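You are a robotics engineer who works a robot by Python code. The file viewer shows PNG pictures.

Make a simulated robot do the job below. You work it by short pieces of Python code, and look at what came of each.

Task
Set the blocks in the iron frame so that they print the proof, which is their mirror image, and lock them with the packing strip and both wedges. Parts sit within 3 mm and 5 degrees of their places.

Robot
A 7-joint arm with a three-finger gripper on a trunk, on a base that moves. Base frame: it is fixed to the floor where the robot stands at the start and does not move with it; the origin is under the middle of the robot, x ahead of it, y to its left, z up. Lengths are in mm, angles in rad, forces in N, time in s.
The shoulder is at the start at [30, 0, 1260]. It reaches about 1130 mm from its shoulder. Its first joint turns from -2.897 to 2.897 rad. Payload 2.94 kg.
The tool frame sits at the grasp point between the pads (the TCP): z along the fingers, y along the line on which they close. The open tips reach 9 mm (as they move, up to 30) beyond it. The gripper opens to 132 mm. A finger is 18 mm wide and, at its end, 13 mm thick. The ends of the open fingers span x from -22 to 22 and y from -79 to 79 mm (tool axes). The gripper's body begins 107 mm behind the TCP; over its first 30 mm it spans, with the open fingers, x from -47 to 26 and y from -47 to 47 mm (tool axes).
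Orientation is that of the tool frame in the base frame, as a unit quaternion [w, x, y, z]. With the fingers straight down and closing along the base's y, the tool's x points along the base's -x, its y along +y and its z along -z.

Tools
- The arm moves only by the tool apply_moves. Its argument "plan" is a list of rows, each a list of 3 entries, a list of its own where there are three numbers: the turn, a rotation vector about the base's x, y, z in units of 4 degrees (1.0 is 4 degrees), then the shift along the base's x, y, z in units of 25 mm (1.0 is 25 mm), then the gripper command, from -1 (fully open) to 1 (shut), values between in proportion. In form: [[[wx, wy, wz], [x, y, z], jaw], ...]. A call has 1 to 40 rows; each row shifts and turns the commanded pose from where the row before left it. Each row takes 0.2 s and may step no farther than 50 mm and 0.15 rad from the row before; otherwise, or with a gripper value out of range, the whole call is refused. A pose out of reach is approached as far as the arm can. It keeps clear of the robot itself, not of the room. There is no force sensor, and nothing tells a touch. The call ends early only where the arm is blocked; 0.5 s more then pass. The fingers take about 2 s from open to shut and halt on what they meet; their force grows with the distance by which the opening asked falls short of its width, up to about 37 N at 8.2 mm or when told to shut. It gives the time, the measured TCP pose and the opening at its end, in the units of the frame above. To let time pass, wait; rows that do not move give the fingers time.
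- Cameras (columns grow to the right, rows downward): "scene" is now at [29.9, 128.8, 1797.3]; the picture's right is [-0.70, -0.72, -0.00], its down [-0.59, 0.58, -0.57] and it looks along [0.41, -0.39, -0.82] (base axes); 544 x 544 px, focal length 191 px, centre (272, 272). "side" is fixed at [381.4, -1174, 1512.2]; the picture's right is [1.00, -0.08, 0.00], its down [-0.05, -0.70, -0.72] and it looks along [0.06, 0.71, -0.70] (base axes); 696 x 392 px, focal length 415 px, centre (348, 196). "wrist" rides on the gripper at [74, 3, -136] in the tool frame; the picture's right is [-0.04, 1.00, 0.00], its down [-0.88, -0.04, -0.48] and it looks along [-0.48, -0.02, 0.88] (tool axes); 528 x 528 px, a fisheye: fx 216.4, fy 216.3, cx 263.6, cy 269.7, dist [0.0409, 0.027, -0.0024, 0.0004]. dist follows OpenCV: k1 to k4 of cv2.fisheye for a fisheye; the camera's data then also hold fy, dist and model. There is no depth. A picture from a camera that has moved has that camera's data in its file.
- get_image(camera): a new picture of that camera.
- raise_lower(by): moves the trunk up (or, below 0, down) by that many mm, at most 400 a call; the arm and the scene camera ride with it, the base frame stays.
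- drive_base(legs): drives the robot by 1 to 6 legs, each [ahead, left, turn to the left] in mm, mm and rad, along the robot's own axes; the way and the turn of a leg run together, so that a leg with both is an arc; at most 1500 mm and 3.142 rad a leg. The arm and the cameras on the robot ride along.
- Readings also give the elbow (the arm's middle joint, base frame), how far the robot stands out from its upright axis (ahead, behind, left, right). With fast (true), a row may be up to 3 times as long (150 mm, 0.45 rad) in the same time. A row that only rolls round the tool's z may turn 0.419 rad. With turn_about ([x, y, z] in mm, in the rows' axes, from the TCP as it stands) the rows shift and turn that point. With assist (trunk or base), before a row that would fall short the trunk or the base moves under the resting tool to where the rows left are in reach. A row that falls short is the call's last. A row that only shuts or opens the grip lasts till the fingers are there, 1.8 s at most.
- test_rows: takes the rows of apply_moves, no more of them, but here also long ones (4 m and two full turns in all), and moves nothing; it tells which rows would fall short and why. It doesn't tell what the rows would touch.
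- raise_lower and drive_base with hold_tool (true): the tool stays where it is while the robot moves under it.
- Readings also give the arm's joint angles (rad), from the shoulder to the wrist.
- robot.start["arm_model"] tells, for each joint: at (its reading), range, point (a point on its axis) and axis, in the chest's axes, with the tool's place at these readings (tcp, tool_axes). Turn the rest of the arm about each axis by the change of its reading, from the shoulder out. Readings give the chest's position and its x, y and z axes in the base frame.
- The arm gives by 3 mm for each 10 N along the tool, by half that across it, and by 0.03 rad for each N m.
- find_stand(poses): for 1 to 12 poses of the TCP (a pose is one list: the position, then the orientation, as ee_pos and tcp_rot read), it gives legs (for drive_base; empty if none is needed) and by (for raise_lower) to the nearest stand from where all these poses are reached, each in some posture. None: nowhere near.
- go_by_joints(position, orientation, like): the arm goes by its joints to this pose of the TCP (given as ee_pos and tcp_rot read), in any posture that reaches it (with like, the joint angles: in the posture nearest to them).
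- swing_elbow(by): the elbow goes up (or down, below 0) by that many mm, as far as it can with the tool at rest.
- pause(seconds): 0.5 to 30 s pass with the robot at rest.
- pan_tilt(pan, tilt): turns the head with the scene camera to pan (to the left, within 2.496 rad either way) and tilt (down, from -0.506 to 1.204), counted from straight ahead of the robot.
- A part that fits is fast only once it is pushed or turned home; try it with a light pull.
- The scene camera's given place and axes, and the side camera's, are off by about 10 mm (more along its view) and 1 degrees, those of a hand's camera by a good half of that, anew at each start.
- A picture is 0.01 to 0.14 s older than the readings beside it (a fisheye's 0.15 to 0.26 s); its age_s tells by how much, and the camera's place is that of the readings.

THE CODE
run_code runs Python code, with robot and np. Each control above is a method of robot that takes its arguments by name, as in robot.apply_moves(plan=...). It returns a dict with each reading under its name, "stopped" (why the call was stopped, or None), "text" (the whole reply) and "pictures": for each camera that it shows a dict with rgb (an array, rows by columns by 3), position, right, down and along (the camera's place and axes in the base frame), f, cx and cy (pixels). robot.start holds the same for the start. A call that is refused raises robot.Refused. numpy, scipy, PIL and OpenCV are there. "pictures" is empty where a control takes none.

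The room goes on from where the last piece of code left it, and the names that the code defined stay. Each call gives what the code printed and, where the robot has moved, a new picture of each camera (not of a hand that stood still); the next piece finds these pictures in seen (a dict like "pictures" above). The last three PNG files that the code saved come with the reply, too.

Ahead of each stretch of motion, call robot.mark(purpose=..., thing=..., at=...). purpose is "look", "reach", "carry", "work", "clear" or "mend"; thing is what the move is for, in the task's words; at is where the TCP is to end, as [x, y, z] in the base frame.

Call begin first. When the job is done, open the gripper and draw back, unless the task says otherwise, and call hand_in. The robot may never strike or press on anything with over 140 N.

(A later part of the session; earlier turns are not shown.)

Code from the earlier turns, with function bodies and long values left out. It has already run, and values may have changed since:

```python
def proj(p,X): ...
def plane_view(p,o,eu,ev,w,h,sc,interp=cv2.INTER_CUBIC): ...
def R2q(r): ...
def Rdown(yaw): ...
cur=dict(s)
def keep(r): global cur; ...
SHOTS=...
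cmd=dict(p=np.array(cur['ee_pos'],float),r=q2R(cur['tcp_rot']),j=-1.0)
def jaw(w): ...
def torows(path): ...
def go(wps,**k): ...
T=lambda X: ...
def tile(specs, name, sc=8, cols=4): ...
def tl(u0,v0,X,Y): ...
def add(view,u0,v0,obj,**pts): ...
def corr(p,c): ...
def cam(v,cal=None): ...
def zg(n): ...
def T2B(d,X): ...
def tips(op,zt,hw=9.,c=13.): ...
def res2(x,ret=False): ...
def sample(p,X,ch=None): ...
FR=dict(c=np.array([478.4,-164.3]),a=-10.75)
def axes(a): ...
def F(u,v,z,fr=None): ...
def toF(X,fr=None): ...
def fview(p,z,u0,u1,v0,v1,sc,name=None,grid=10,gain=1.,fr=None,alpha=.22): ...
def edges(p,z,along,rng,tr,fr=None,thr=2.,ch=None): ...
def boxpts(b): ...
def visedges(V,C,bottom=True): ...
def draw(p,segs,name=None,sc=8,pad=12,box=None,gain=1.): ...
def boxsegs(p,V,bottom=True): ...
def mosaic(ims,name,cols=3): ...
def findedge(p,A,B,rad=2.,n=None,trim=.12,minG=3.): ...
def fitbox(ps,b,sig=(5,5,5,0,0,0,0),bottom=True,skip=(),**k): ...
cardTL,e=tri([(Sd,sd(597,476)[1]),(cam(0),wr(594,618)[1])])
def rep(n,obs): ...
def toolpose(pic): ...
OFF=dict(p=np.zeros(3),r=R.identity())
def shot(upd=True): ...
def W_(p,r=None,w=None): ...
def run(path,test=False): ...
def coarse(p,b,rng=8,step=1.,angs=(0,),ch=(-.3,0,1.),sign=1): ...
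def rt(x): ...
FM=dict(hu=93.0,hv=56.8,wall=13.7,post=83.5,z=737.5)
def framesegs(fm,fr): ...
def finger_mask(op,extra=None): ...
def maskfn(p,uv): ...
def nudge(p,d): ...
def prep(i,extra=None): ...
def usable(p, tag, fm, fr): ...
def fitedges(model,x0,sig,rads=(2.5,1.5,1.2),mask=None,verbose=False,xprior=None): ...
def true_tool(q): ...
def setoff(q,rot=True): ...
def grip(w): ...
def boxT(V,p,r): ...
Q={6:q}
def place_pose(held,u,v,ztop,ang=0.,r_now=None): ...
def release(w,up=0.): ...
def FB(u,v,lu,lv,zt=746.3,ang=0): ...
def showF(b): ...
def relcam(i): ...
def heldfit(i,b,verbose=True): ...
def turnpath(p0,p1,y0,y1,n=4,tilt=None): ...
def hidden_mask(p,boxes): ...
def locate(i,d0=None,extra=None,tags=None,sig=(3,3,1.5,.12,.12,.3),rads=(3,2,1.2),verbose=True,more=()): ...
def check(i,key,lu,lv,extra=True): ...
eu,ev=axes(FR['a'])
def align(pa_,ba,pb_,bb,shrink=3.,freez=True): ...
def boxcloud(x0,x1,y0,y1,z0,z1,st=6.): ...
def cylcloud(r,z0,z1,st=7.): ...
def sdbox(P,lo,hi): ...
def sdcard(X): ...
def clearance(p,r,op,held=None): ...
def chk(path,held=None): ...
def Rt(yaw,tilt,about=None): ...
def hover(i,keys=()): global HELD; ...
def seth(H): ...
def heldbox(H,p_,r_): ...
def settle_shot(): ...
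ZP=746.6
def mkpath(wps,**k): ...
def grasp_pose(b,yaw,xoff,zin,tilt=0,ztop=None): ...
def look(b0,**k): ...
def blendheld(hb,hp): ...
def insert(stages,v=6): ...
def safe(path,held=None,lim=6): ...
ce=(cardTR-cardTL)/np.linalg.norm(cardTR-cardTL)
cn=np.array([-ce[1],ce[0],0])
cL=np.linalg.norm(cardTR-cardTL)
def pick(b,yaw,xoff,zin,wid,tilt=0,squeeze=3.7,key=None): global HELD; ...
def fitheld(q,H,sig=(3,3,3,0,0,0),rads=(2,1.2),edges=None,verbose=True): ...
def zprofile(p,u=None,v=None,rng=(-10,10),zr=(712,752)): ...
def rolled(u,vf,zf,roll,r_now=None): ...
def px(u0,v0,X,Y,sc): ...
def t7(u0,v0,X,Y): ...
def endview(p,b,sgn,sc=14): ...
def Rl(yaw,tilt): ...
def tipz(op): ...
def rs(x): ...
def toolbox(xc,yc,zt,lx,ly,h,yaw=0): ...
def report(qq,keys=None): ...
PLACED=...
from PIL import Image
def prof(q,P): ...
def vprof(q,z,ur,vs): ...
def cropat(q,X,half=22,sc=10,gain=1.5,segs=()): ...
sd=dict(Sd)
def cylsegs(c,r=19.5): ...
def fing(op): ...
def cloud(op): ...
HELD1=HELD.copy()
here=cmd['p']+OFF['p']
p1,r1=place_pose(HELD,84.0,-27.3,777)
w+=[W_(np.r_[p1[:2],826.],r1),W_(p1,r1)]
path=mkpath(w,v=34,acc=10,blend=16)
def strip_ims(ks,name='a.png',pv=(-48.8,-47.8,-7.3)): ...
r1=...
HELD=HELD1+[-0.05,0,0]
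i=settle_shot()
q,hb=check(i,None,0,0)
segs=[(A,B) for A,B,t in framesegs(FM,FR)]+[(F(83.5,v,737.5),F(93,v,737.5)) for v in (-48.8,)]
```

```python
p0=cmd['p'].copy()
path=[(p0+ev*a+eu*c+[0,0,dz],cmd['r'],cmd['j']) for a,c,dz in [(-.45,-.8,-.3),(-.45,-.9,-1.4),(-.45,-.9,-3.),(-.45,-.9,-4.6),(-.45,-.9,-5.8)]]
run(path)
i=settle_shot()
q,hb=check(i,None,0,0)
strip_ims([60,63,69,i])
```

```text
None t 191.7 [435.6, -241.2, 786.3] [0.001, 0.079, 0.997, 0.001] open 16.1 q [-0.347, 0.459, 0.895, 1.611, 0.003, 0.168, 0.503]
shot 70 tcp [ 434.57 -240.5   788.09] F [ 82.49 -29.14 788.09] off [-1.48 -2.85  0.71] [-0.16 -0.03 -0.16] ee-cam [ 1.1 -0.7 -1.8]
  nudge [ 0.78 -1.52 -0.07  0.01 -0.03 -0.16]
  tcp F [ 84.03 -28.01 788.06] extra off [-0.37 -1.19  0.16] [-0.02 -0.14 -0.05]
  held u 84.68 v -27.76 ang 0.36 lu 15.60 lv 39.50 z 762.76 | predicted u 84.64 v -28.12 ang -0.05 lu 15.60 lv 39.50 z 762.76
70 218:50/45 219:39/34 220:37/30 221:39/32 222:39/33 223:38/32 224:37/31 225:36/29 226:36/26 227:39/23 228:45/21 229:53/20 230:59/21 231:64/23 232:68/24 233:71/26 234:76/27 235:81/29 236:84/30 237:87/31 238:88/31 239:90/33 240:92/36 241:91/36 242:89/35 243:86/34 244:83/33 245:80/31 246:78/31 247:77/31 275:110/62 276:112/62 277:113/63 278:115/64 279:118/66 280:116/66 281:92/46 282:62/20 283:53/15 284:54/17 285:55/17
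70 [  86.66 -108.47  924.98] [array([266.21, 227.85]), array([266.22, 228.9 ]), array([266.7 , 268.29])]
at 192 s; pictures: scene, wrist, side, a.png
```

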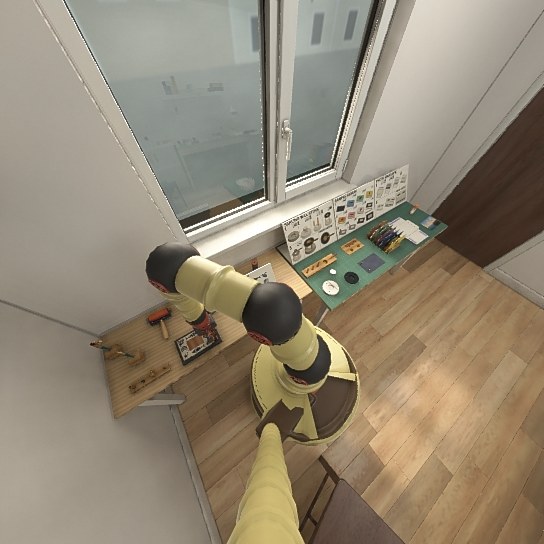

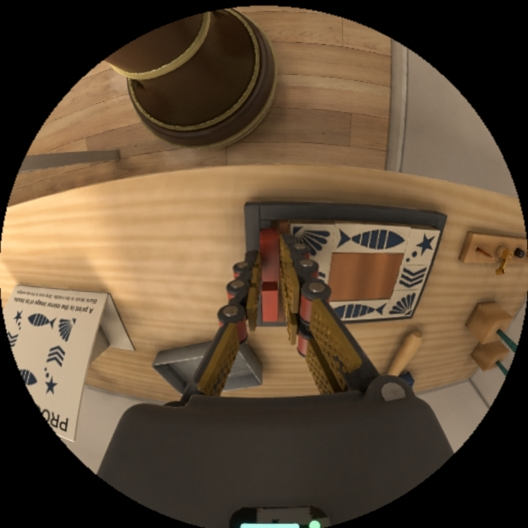

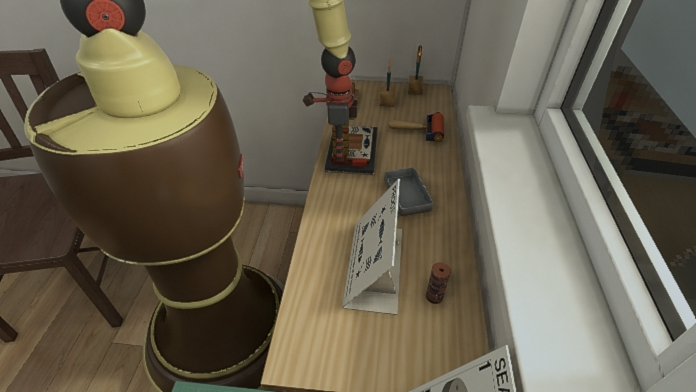

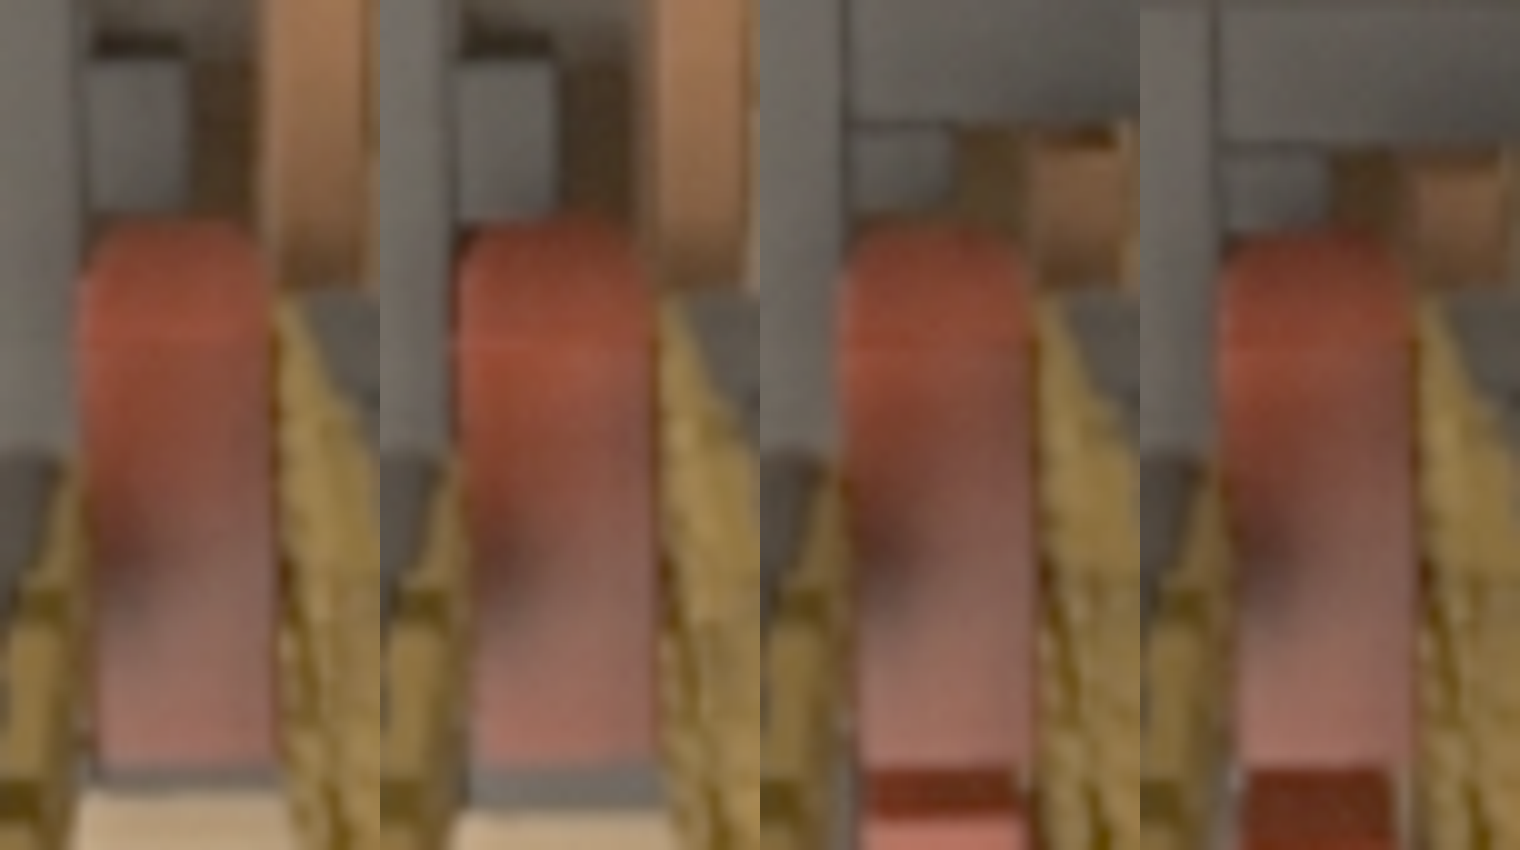

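```python
p0=cmd['p'].copy()
robot.mark(purpose='work',thing='wedge',at=[float(x) for x in p0+OFF['p']+[0,0,-9.3]])
path=[(p0+ev*a+eu*c+[0,0,dz],cmd['r'],cmd['j']) for a,c,dz in [(0,-.1,-2.3),(0,-.2,-5.),(0,-.3,-7.4),(0,-.3,-9.3),(-.4,-.1,-11.),(-.8,.1,-12.5)]]
run(path)
i=settle_shot()
q,hb=check(i,None,0,0)
strip_ims([65,69,70,i]); print(cur['opening'])
qq=dict(q,mask=None)
print('W1',showF(fitbox([qq],PLACED['W1'],(1.5,1.5,1.5,0,0,0,0),bottom=False,rads=(1.5,1.2),verbose=True)))
```

```text
None t 193.7 [434.3, -241.0, 778.2] [0.002, 0.08, 0.997, 0.002] open 16.1 q [-0.347, 0.482, 0.901, 1.593, 0.009, 0.155, 0.497]
shot 71 tcp [ 433.99 -241.18  778.25] F [ 83.27 -29.59 778.25] off [-1.27 -3.59  3.38] [-0.16 -0.01 -0.24] ee-cam [ 0.3  0.2 -0.1]
  nudge [ 1.31 -1.    0.27 -0.06 -0.02 -0.02]
  tcp F [ 84.17 -28.04 778.57] extra off [ 0.39 -1.38  3.17] [-0.09 -0.11  0.02]
  held u 84.94 v -27.91 ang 0.47 lu 15.60 lv 39.50 z 753.27 | predicted u 84.81 v -28.16 ang 0.02 lu 15.60 lv 39.50 z 753.27
71 218:49/44 219:48/43 220:47/43 221:47/42 222:38/33 223:32/26 224:36/30 225:37/31 226:36/30 227:34/27 228:33/26 229:32/23 230:34/21 231:39/18 232:46/17 233:53/18 234:58/19 235:60/20 236:63/21 237:68/22 238:78/26 239:91/34 240:96/37 241:94/35 242:92/35 243:89/34 244:86/33 245:82/32 246:80/31 247:78/32 275:109/61 276:110/61 277:112/62 278:113/61 279:115/64 280:111/65 281:83/49 282:50/29 283:38/25 284:39/27 285:41/26
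71 [  86.72 -108.43  915.53] [array([266.49, 231.21]), array([266.5 , 232.31]), array([266.92, 273.1 ])]
16.1
   edges 12:-0.04 6:-0.22 12:-0.06 6:-0.07
W1 u 84.23 v 27.89 ang 0.36 lu 15.60 lv 39.50 z 753.60
at 194 s; pictures: scene, wrist, side, a.png
```

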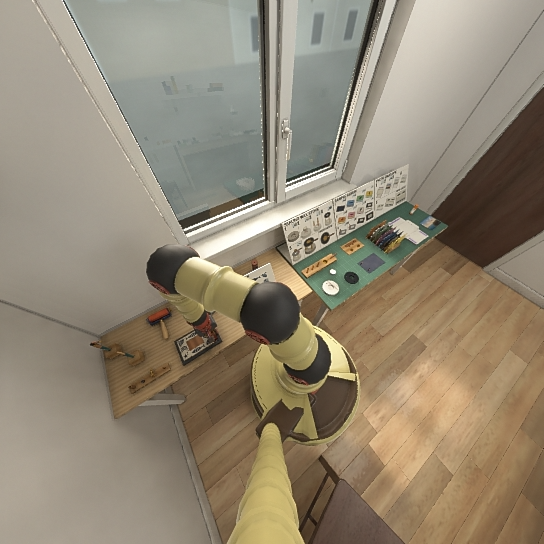

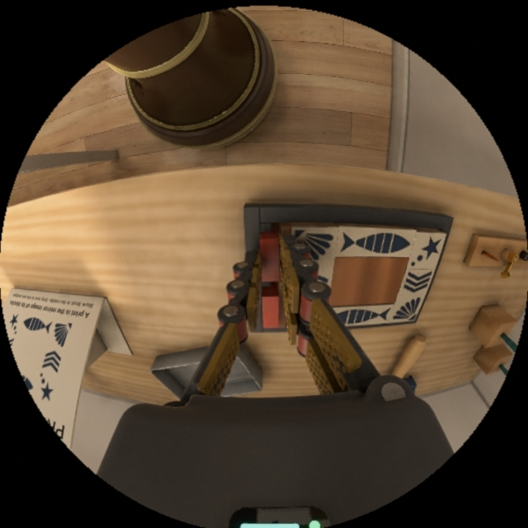

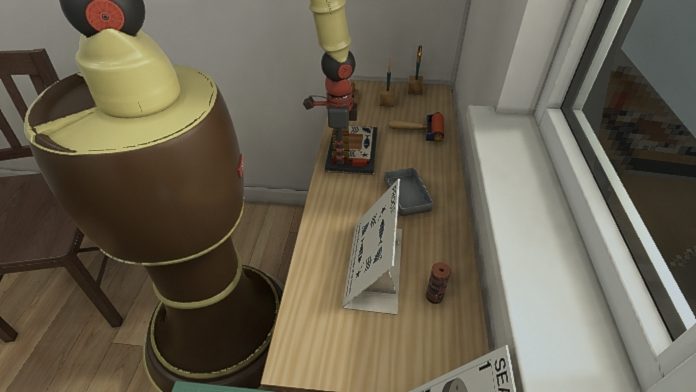

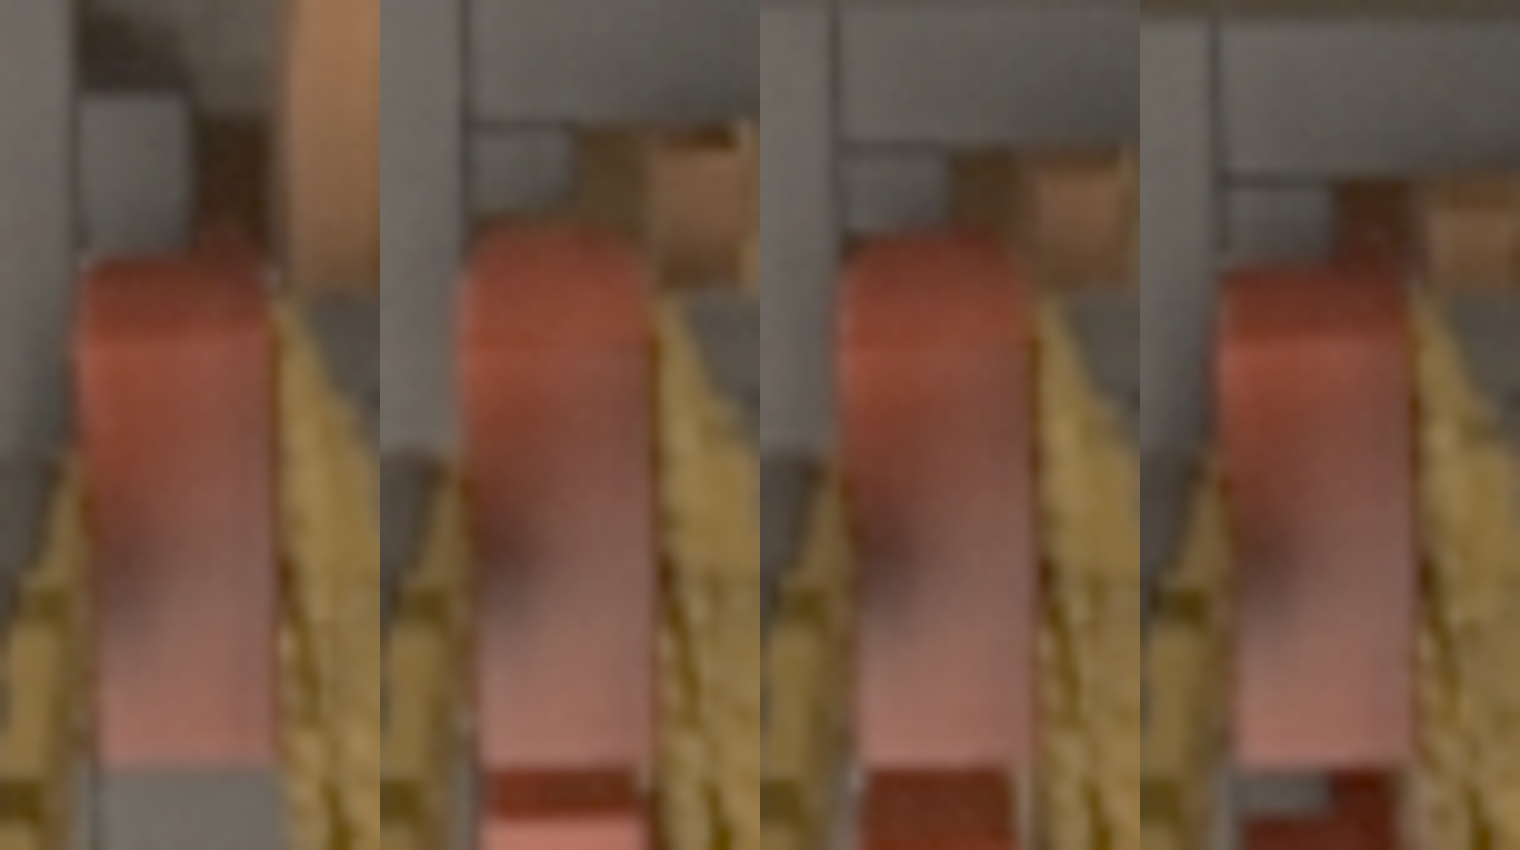

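```python
p0=cmd['p'].copy()
robot.mark(purpose='work',thing='wedge',at=[float(x) for x in p0+OFF['p']+[0,0,5]])
path=[(p0+ev*a+eu*c+[0,0,dz],cmd['r'],cmd['j']) for a,c,dz in [(.8,-.4,3.2),(.8,-.4,5.4)]]
run(path)
i=settle_shot()
q,hb=check(i,None,0,0)
strip_ims([70,71,i]); print(cur['opening'])
```

```text
None t 195.0 [433.7, -241.2, 780.5] [0.001, 0.079, 0.997, 0.001] open 16.1 q [-0.349, 0.475, 0.901, 1.599, 0.003, 0.159, 0.503]
shot 72 tcp [ 434.69 -240.45  781.03] F [ 82.42 -29.04 781.03] off [-1.42 -3.1   0.75] [-0.28  0.04 -0.22] ee-cam [-0.9 -0.7 -0.2]
  nudge [ 0.18 -0.71  0.1  -0.01 -0.06 -0.18]
  tcp F [ 83.34 -28.57 781.22] extra off [-0.84 -0.71  0.42] [-0.16 -0.1  -0.13]
  held u 83.99 v -28.38 ang 0.19 lu 15.60 lv 39.50 z 755.92 | predicted u 84.02 v -28.69 ang -0.13 lu 15.60 lv 39.50 z 755.92
72 218:51/46 219:50/45 220:50/45 221:47/42 222:40/34 223:37/30 224:39/31 225:39/31 226:37/29 227:36/28 228:36/25 229:36/23 230:40/22 231:45/19 232:51/18 233:57/19 234:62/21 235:66/23 236:71/24 237:77/25 238:84/29 239:93/35 240:98/39 241:98/39 242:95/37 243:93/37 244:89/36 245:87/34 246:85/35 247:84/35 275:118/67 276:120/68 277:122/68 278:124/69 279:125/71 280:120/71 281:91/52 282:55/28 283:44/23 284:46/25 285:47/20
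72 [  85.51 -108.99  918.17] [array([265.55, 230.84]), array([265.56, 231.92]), array([266.17, 272.22])]
16.1
at 195 s; pictures: scene, wrist, side, a.png
```

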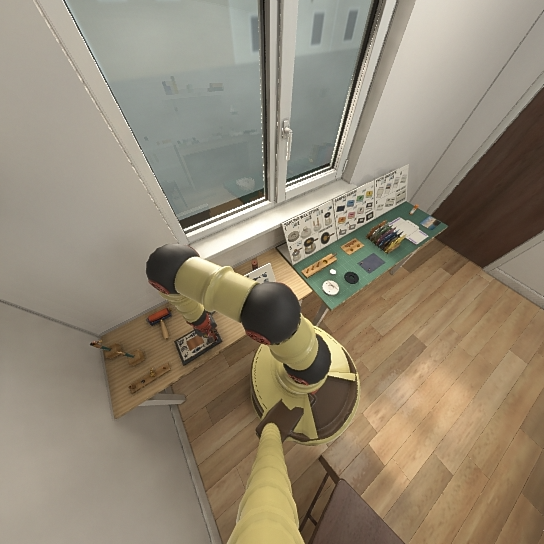

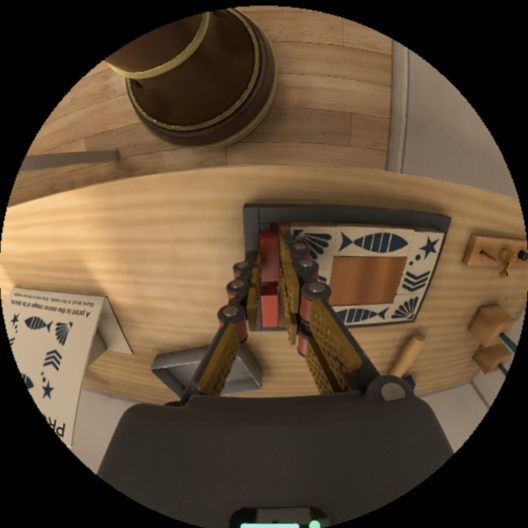

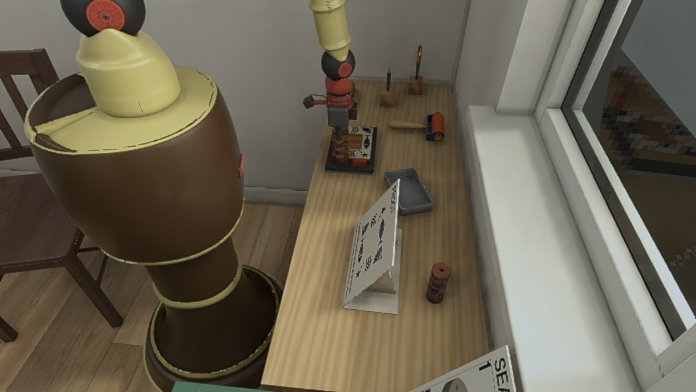

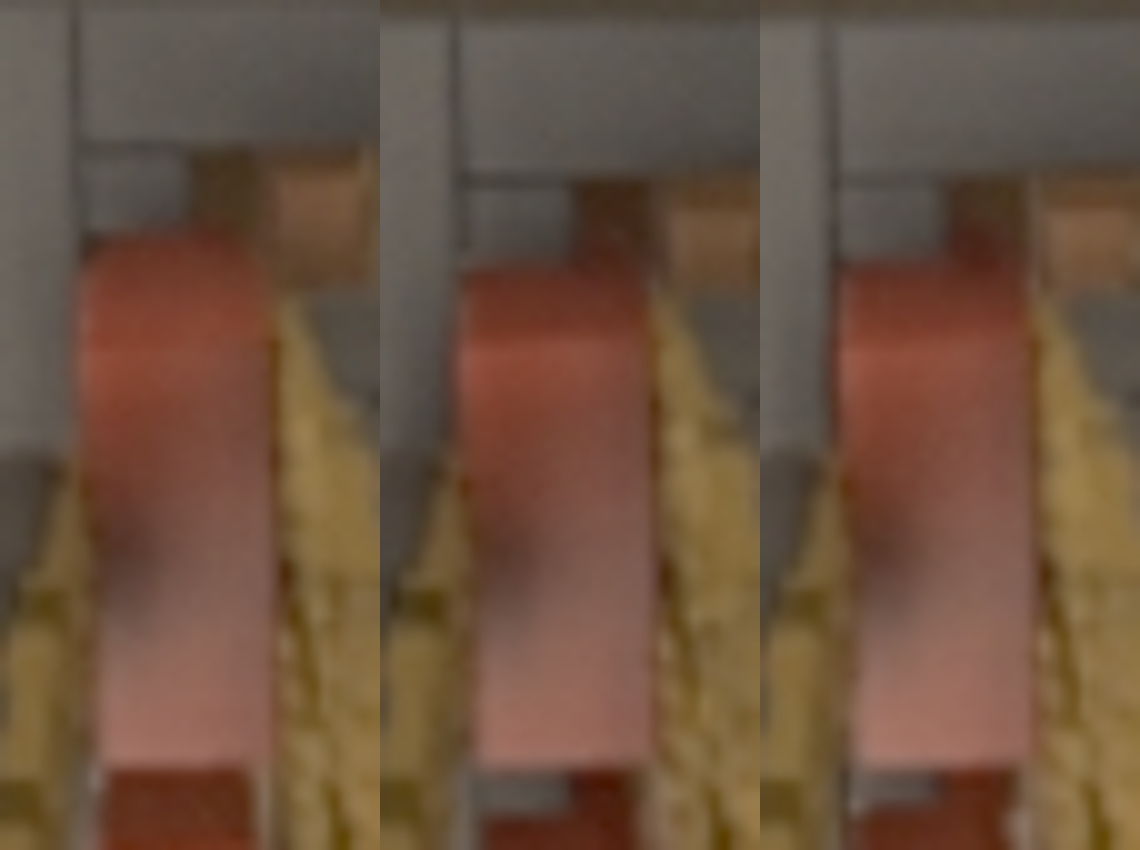

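```python
p0=cmd['p'].copy()
robot.mark(purpose='work',thing='wedge',at=[float(x) for x in p0+OFF['p']+[0,0,-2.5]])
jj=jaw(7.0)
path=[(p0+ev*a+eu*c+[0,0,dz],cmd['r'],jj) for a,c,dz in [(.3,.2,-1.2),(.3,.3,-2.4),(-.1,.5,-4.4),(-.6,.8,-6.4),(-1.1,1.1,-8.4),(-1.5,1.3,-10.)]]
run(path)
i=settle_shot()
q,hb=check(i,None,0,0)
strip_ims([71,72,i]); print(cur['opening'])
```

```text
None t 196.8 [433.8, -240.2, 777.6] [0.002, 0.079, 0.997, 0.001] open 16.1 q [-0.349, 0.483, 0.901, 1.592, 0.002, 0.155, 0.504]
shot 73 tcp [ 436.47 -240.31  777.54] F [ 81.95 -27.31 777.54] off [ 2.07 -1.96  7.26] [-0.13  0.   -0.24] ee-cam [-2.6  0.2  0.1]
  nudge [-1.36 -2.53 -5.4  -0.05  0.08  0.35]
  tcp F [ 84.36 -28.37 772.03] extra off [ 0.88 -0.76  1.23] [-0.05  0.    0.39]
  held u 85.04 v -28.29 ang 0.89 lu 15.60 lv 39.50 z 746.73 | predicted u 85.00 v -28.54 ang 0.39 lu 15.60 lv 39.50 z 746.73
73 218:51/47 219:51/47 220:51/46 221:51/46 222:39/35 223:32/26 224:35/30 225:37/30 226:35/28 227:34/26 228:33/26 229:32/24 230:34/22 231:37/20 232:41/16 233:47/16 234:53/18 235:56/19 236:59/20 237:64/20 238:75/25 239:87/33 240:92/36 241:92/37 242:90/35 243:89/35 244:86/34 245:83/33 246:82/33 247:80/33 275:111/62 276:113/63 277:115/63 278:117/65 279:118/67 280:114/68 281:86/51 282:52/30 283:41/27 284:42/29 285:44/28
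73 [  87.47 -108.46  909.16] [array([266.89, 234.11]), array([266.89, 235.23]), array([267.  , 276.98])]
16.1
at 197 s; pictures: scene, wrist, side, a.png
```

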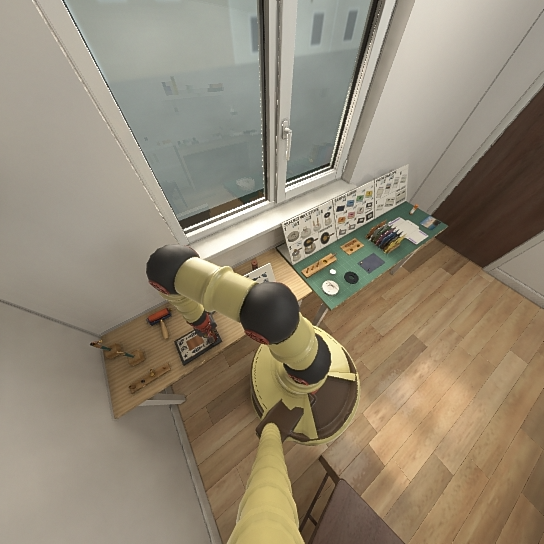

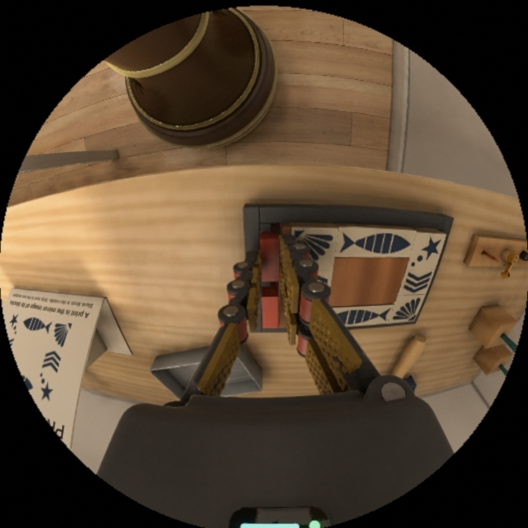

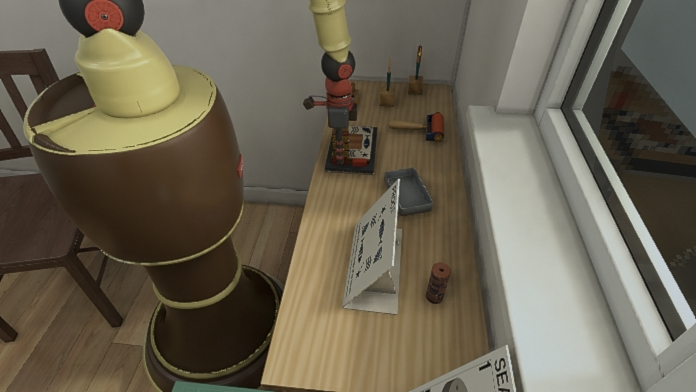

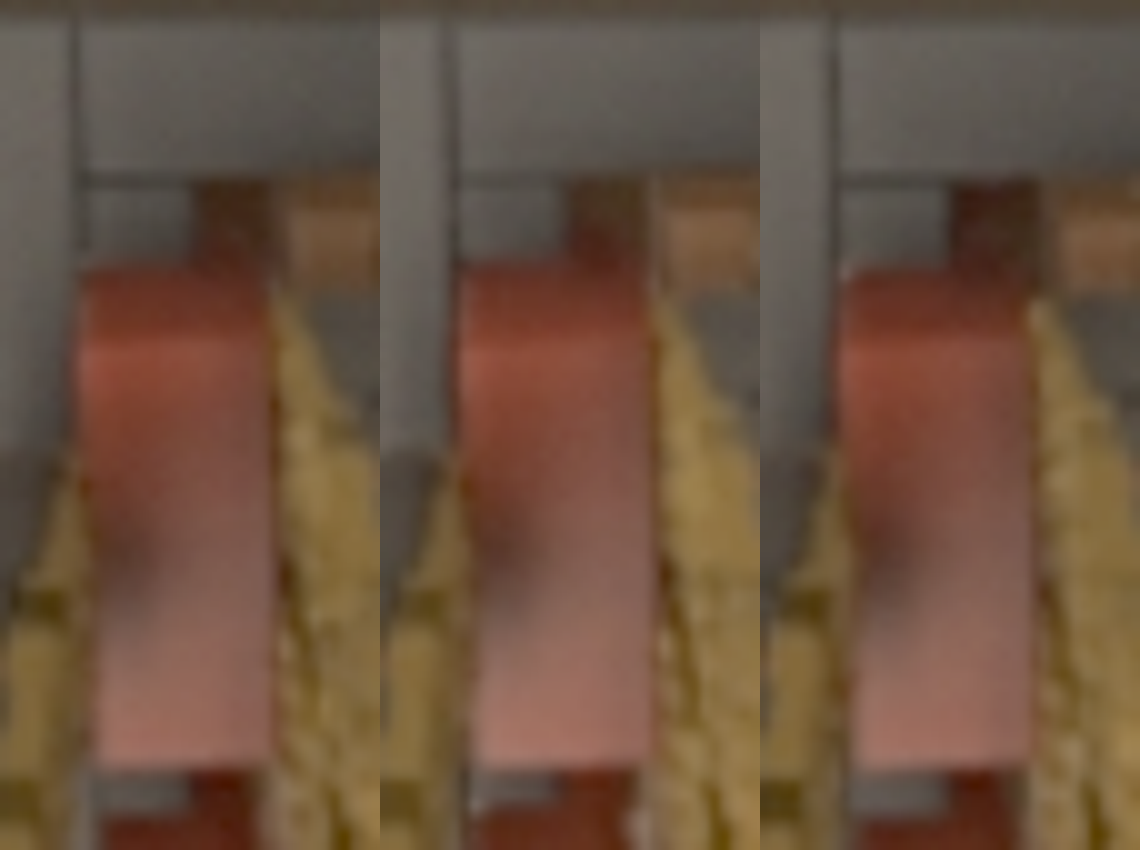

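```python
q,x=locate(73,d0=np.r_[0.3,-1.2,0.3,0,0,0],extra=HELD,verbose=False); print(toF(true_tool(q)[0]))
p0=cmd['p'].copy()
robot.mark(purpose='work',thing='wedge',at=[float(x) for x in p0+OFF['p']+[0,0,9]])
path=[(p0+ev*a+eu*c+[0,0,dz],cmd['r'],cmd['j']) for a,c,dz in [(.8,-.5,3.6),(1.6,-.9,7.0),(1.7,-.9,9.0)]]
run(path)
i=settle_shot()
q,hb=check(i,None,0,0)
strip_ims([71,72,73,i]); print(cur['opening'])
```

```text
nudge [-0.93 -1.51  0.56 -0.09 -0.02 -0.02]
[ 83.8393 -27.8549 778.1447]
None t 198.3 [433.6, -241.8, 780.1] [0.001, 0.079, 0.997, 0.0] open 16.1 q [-0.347, 0.476, 0.899, 1.597, 0.002, 0.161, 0.504]
shot 74 tcp [ 435.3  -240.73  779.85] F [ 82.58 -28.38 779.85] off [-0.93 -2.95  0.57] [-0.18  0.08 -0.16] ee-cam [-1.6 -1.1  0.2]
  nudge [ 0.42 -1.23  0.23 -0.08 -0.02 -0.04]
  tcp F [ 83.94 -27.67 780.12] extra off [-0.19 -1.04  0.32] [-0.13 -0.01  0.09]
  held u 84.65 v -27.51 ang 0.56 lu 15.60 lv 39.50 z 754.83 | predicted u 84.62 v -27.82 ang 0.09 lu 15.60 lv 39.50 z 754.83
74 218:58/53 219:58/52 220:58/52 221:46/40 222:39/33 223:42/35 224:43/36 225:41/35 226:41/34 227:41/33 228:40/31 229:43/29 230:46/24 231:49/19 232:54/19 233:60/21 234:64/23 235:68/24 236:72/25 237:78/26 238:88/31 239:99/38 240:103/42 241:103/41 242:101/41 243:99/40 244:96/38 245:92/36 246:91/37 247:90/38 275:124/71 276:126/71 277:128/72 278:129/72 279:132/75 280:127/76 281:96/56 282:57/31 283:46/27 284:50/29 285:50/23
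74 [  86.44 -107.86  917.2 ] [array([266.3 , 230.29]), array([266.31, 231.38]), array([266.7 , 272.02])]
16.1
at 199 s; pictures: scene, wrist, side, a.png
```

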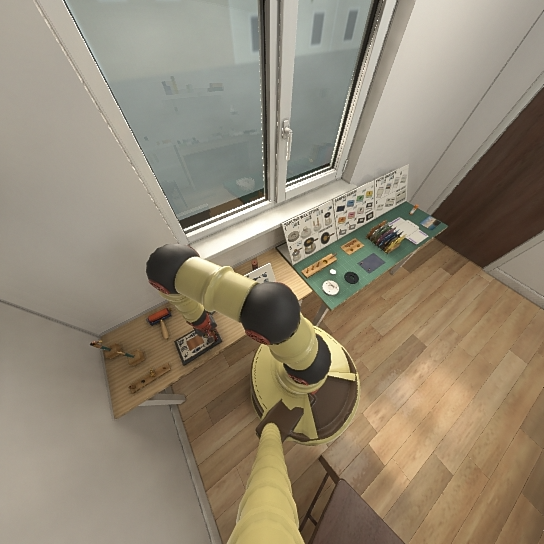

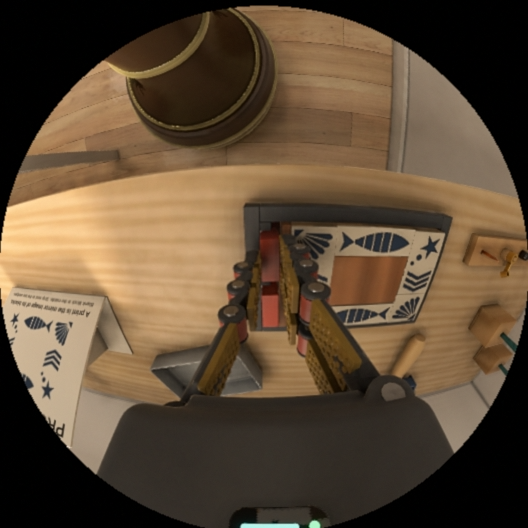

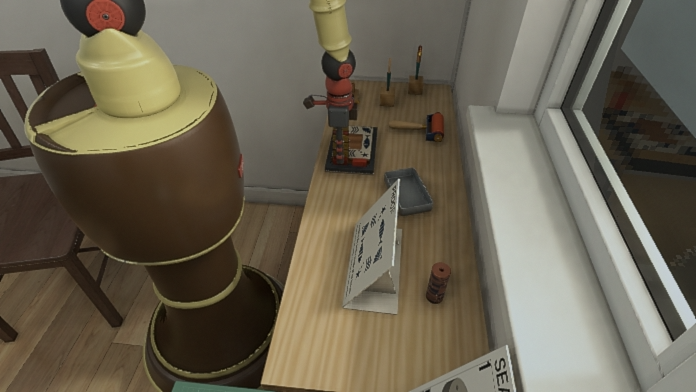

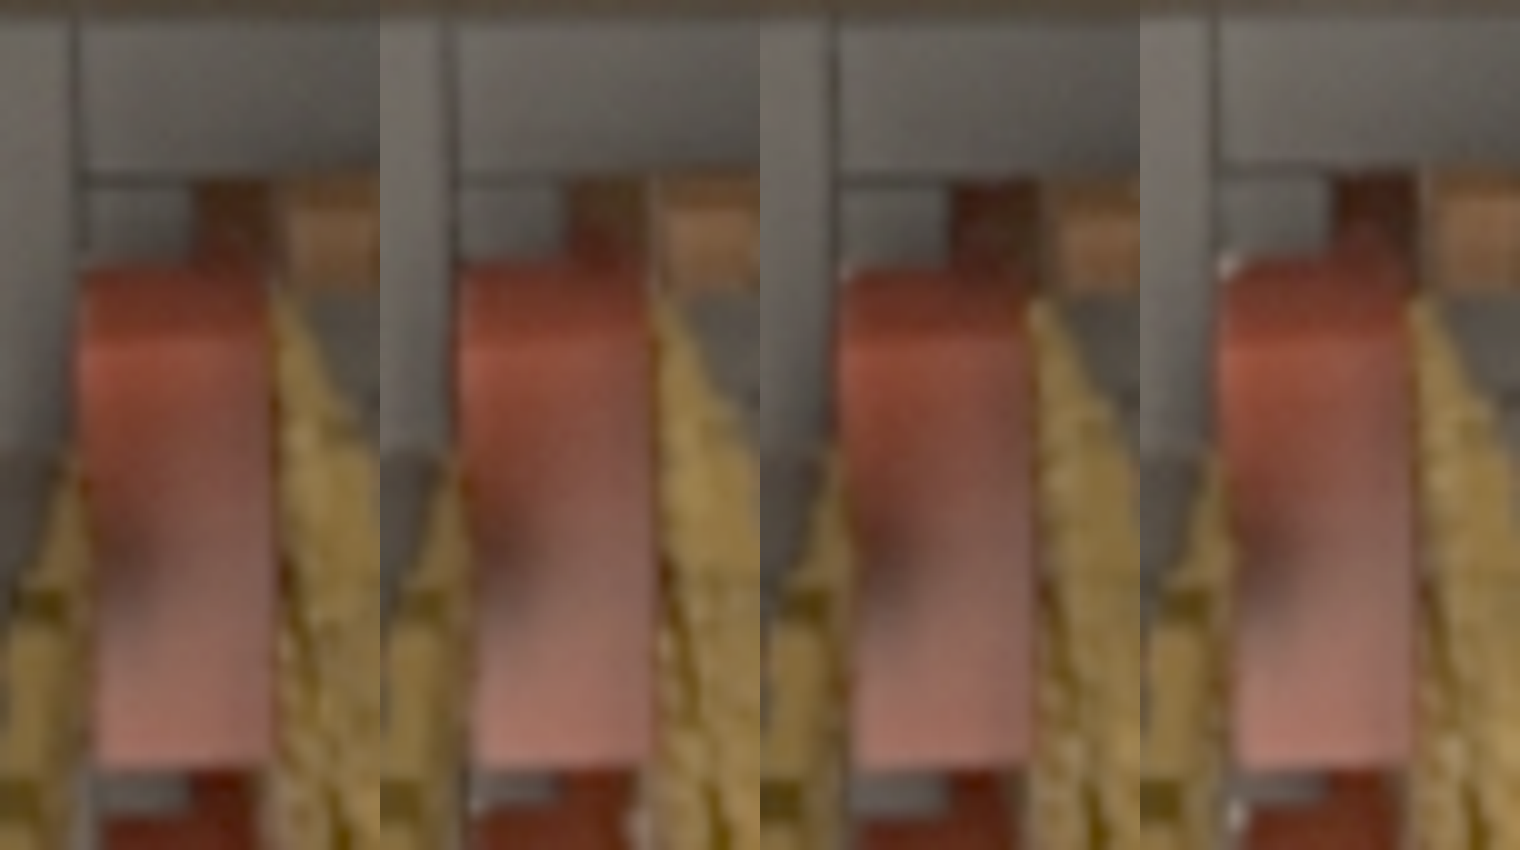

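```python
p0=cmd['p']+OFF['p']
end=F(10,105,885)
robot.mark(purpose='clear',thing='wedge',at=[float(x) for x in end])
release(22.0,up=-1.2)
p0=cmd['p']+OFF['p']
w=[W_(np.r_[p0[:2],812.]),W_(end,Rdown(FR['a']),100)]
path=mkpath(w,v=34,acc=10,blend=14)
for st in path: print(toF(st[0]+OFF['p']).round(1),round((1-st[2])/2*132.2,1))
safe(path)
robot.pause(seconds=0.6)
i=settle_shot()
PLACED['W2']=np.array(FB(84.4,-28,15.6,39.5,753.3)); PLACED['W2'][6]=29
q,x=locate(i,verbose=True)
segs=[(A,B) for A,B,t in framesegs(FM,FR)]
draw(q,segs,'a.png',sc=7,pad=10,gain=1.3)
fview(q,ZP,-115,115,-80,80,6,'b.png',grid=0,gain=1.3)
```

```text
None t 199.8 [434.4, -240.1, 779.1] [0.001, 0.079, 0.997, 0.0] open 22.2 q [-0.349, 0.48, 0.899, 1.595, -0.003, 0.162, 0.51]
[ 82.9 -27.7 788.9] 22.0
[ 82.6 -27.2 807.5] 22.0
[ 72.7  -9.1 822.2] 100.0
[ 59.   15.8 835.9] 100.0
[ 45.5  40.4 849.5] 100.0
[ 33.9  61.5 861.1] 100.0
[ 24.5  78.6 870.5] 100.0
[ 17.4  91.5 877.6] 100.0
[ 12.6 100.3 882.4] 100.0
[ 10. 105. 885.] 100.0
10 rows {'sill': (162.6, 9), 'wall': (186.0, 9), 'card': (175.1, 2), 'cyl': (394.9, 3), 'poster': (576.5, 2), 'low': (751.9, 0)}
None t 202.2 [579.9, -193.1, 884.5] [0.001, 0.09, 0.996, -0.001] open 100.1 q [-0.34, 0.545, 0.672, 1.375, -0.002, 0.543, 0.522]
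shot 75 tcp [ 579.94 -193.11  885.61] F [  8.81 104.84 885.61] off [-0.24 -2.18  1.13] [-0.13 -0.01  0.18] ee-cam [-0.2  0.1 -1.1]
   edges - - - - - - - - - - - - - 15:-0.21 16:-0.16 16:-0.10 15:-0.20 16:0.13 17:0.19 17:0.09 17:0.20 12:0.10 10:0.36 11:0.31 14:-0.00 14:-0.05 14:-0.15 3:-0.20
  nudge [ 0.39 -2.11  0.54 -0.04  0.08  0.03]
at 203 s; pictures: scene, wrist, side, a.png, b.png
```

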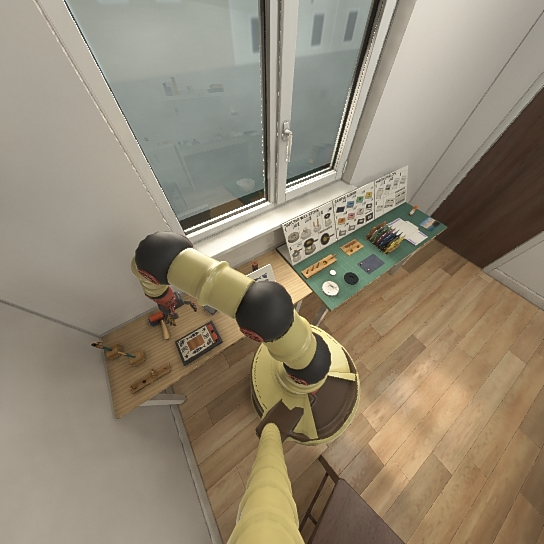

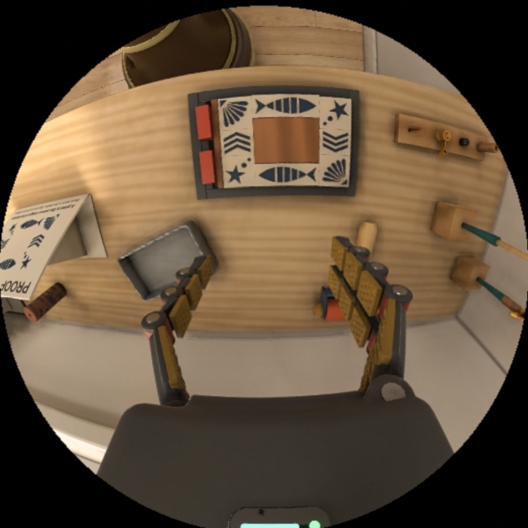

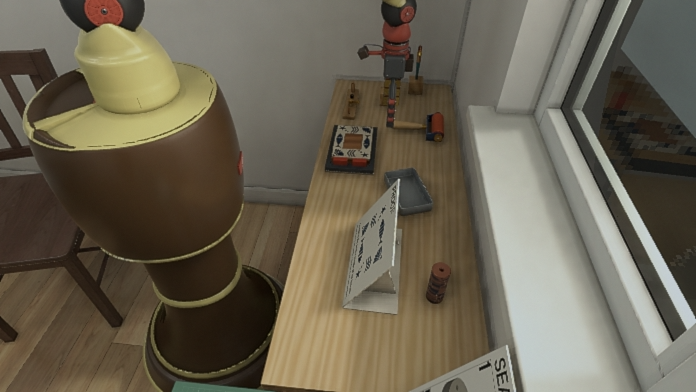

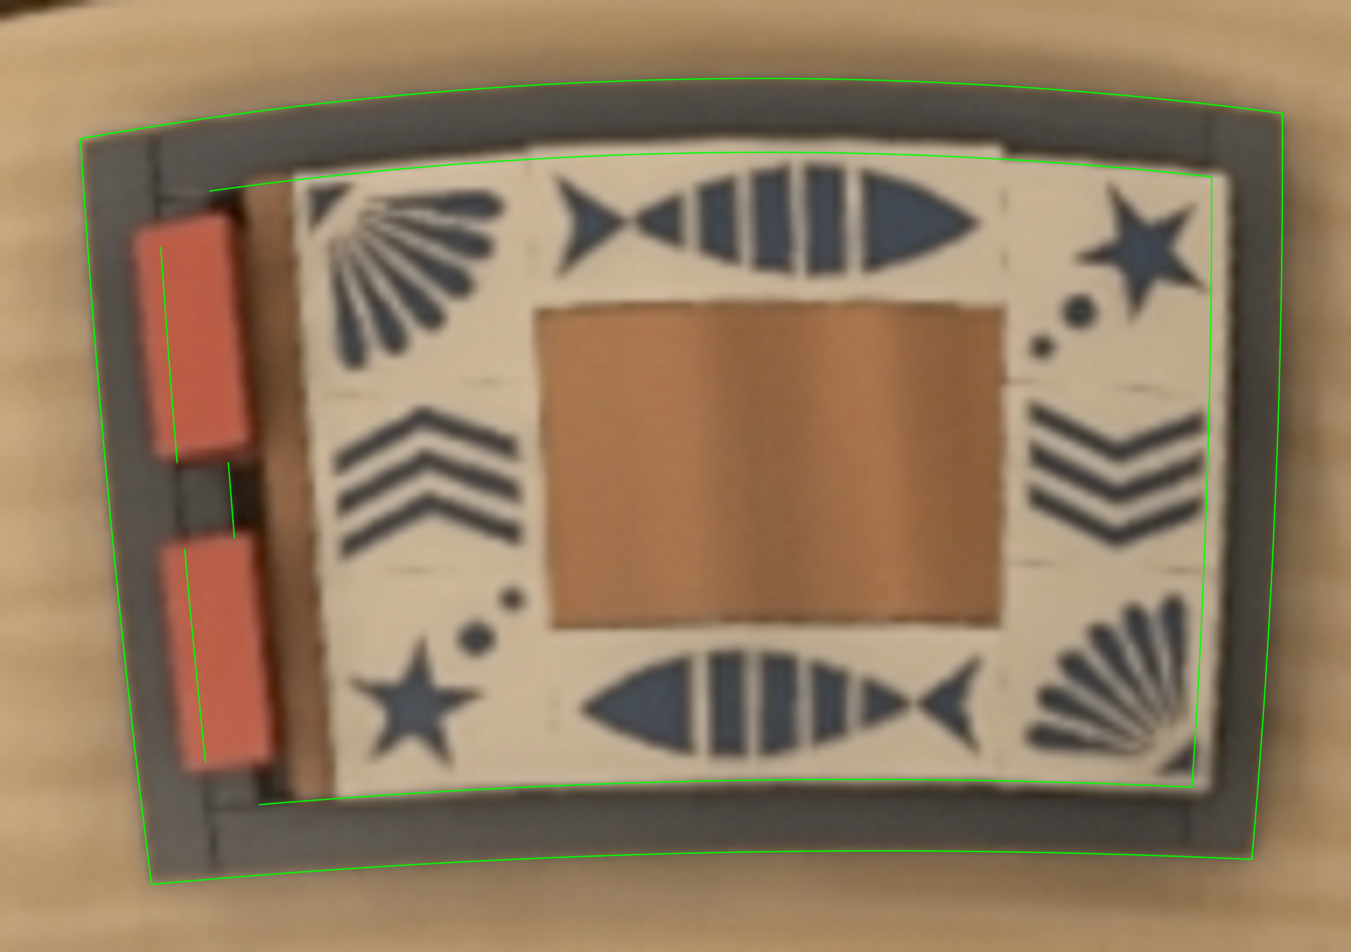

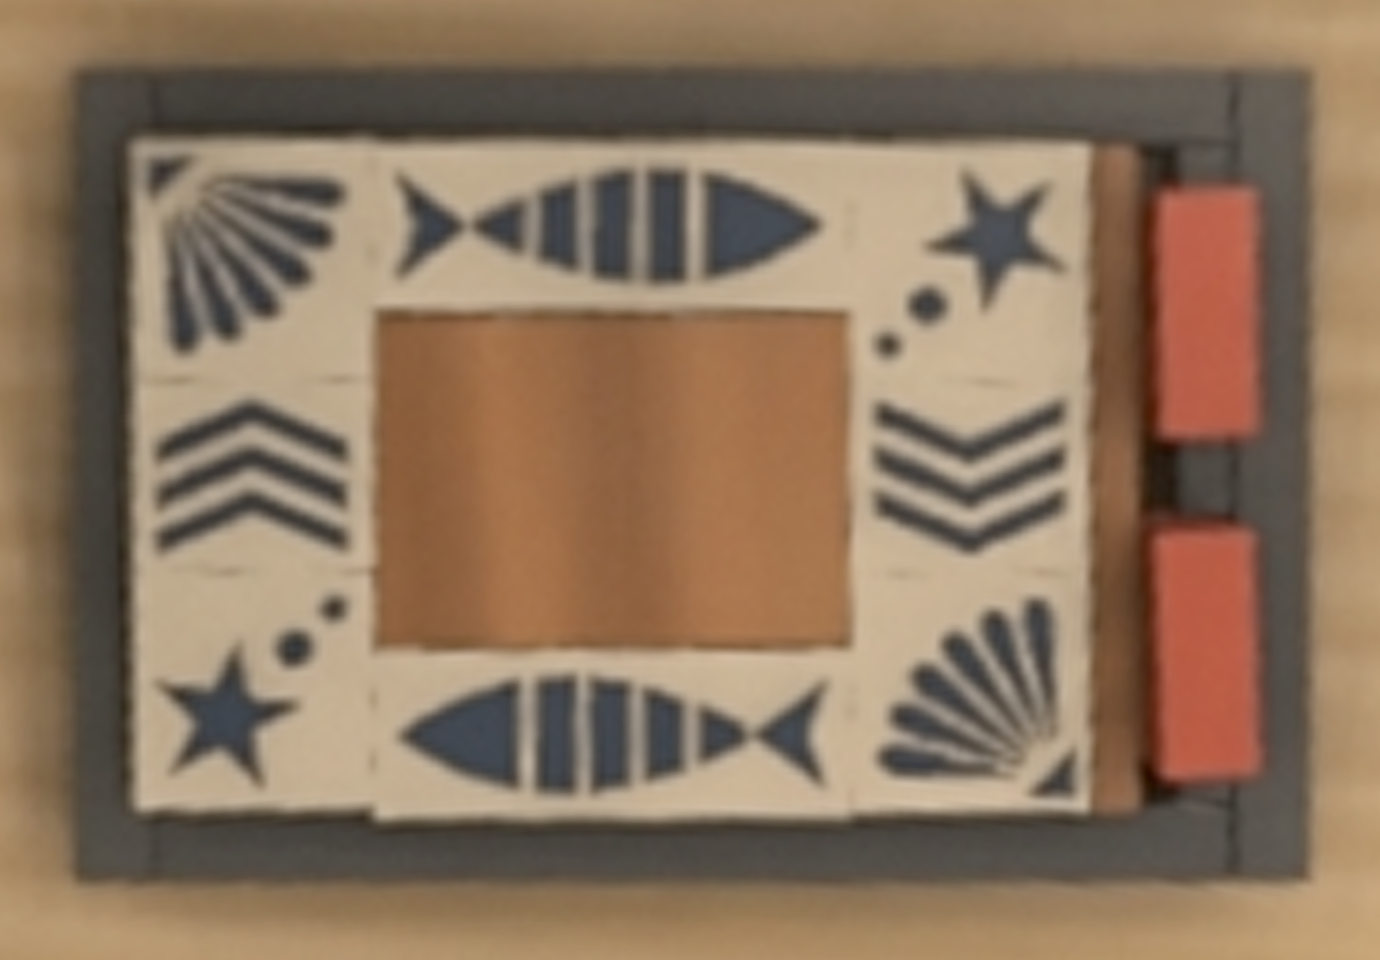

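```python
qq=dict(Q[75],mask=None)
for k in ('W1','W2'):
    print(k,showF(fitbox([qq],PLACED[k],(1.5,1.5,2,0,0,0,0),bottom=False,rads=(1.5,1.2),verbose=True)))
report(qq)
print({k:showF(v) for k,v in PLACED.items()})
sd['rgb']=robot.get_image(camera='side')['pictures']['side']['rgb']
Image.fromarray(cropat(sd,F(30,0,745),half=36,sc=12,segs=boxsegs(sd,boxpts(PLACED['W1']),False)+boxsegs(sd,boxpts(PLACED['W2']),False))).save('a.png')
# proof, rectified, from the clearest earlier view
dn=-cn*95+np.array([0,0,-167.]); dn/=np.linalg.norm(dn); nn=np.cross(dn,ce); nn*=np.sign(nn[2])
best=[]
cc=cardTL+ce*cL/2+dn*95
for k,qk in Q.items():
    d=qk['position']-cc; L=np.linalg.norm(d); uv=proj(qk,np.array([cardTL,cardTL+ce*cL,cardTL+dn*190,cardTL+ce*cL+dn*190]))
    if (np.hypot(uv[:,0]-264,uv[:,1]-269)<262).all() and d@nn>0: best.append((round(float(d@nn/L**3*1e5),2),k))
best.sort(reverse=True); print(best[:8])
pv=[plane_view(Q[k],cardTL,ce,dn,cL,190,2.5) for _,k in best[:2]]
fm=np.array(Image.fromarray(fview(qq,ZP,-100,100,-62,62,3,None,grid=0,gain=1.3)[:,::-1]))
H=pv[0].shape[0]; fm=np.pad(fm,((0,max(0,H-fm.shape[0])),(0,0),(0,0)))[:H]
Image.fromarray(np.hstack(pv+[fm]).astype(np.uint8)).save('b.png')
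```

```text
edges 12:-0.10 4:-0.37 12:-0.12 5:-0.28
W1 u 84.39 v 27.77 ang 0.78 lu 15.60 lv 39.50 z 753.60
   edges 12:-0.10 5:-0.30 12:-0.09 5:-0.11
W2 u 84.41 v -27.74 ang 1.76 lu 15.60 lv 39.50 z 753.30
BR u 46.72 v -35.71 ang 0.94 lu 3
Fn u -12.66 v -42.52 ang 90.33 lu
Ff u -12.71 v 42.32 ang 90.19 lu 
TR u 46.71 v 35.74 ang 0.36 lu 39
WR u 47.50 v 0.20 ang 90.07 lu 31
TL u -72.97 v 36.95 ang -0.04 lu 
BL u -72.91 v -35.45 ang -0.68 lu
{'TL': 'u -73.20 v 37.20 ang 0.00 lu 39.70 lv 39.70 z 746.60', 'WL': 'u -73.10 v 1.20 ang 0.00 lu 39.70 lv 31.70 z 746.60', 'BL': 'u -73.00 v -35.40 ang 0.00 lu 39.70 lv 39.70 z 746.60', 'Ff': 'u -13.20 v 42.60 ang 0.00 lu 79.70 lv 27.70 z 746.60', 'Fn': 'u -13.00 v -42.40 ang 0.00 lu 79.70 lv 27.70 z 746.60', 'TR': 'u 46.60 v 36.40 ang 0.00 lu 39.70 lv 39.70 z 746.60', 'WR': 'u 46.60 v 0.40 ang 0.00 lu 39.70 lv 31.70 z 746.60', 'BR': 'u 46.50 v -35.40 ang 0.00 lu 39.70 lv 39.70 z 746.60', 'ST': 'u 71.20 v -0.00 ang 0.00 lu 7.70 lv 110.60 z 744.00', 'W1': 'u 84.40 v 28.00 ang 0.00 lu 15.60 lv 39.50 z 753.60', 'W2': 'u 84.40 v -28.00 ang 0.00 lu 15.60 lv 39.50 z 753.30'}
[]
Traceback (most recent call last):
  File "code108", line 18, in <module>
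    H=pv[0].shape[0]; fm=np.pad(fm,((0,max(0,H-fm.shape[0])),(0,0),(0,0)))[:H]
      ~~^^^
IndexError: list index out of range
at 203 s; pictures: a.png
```

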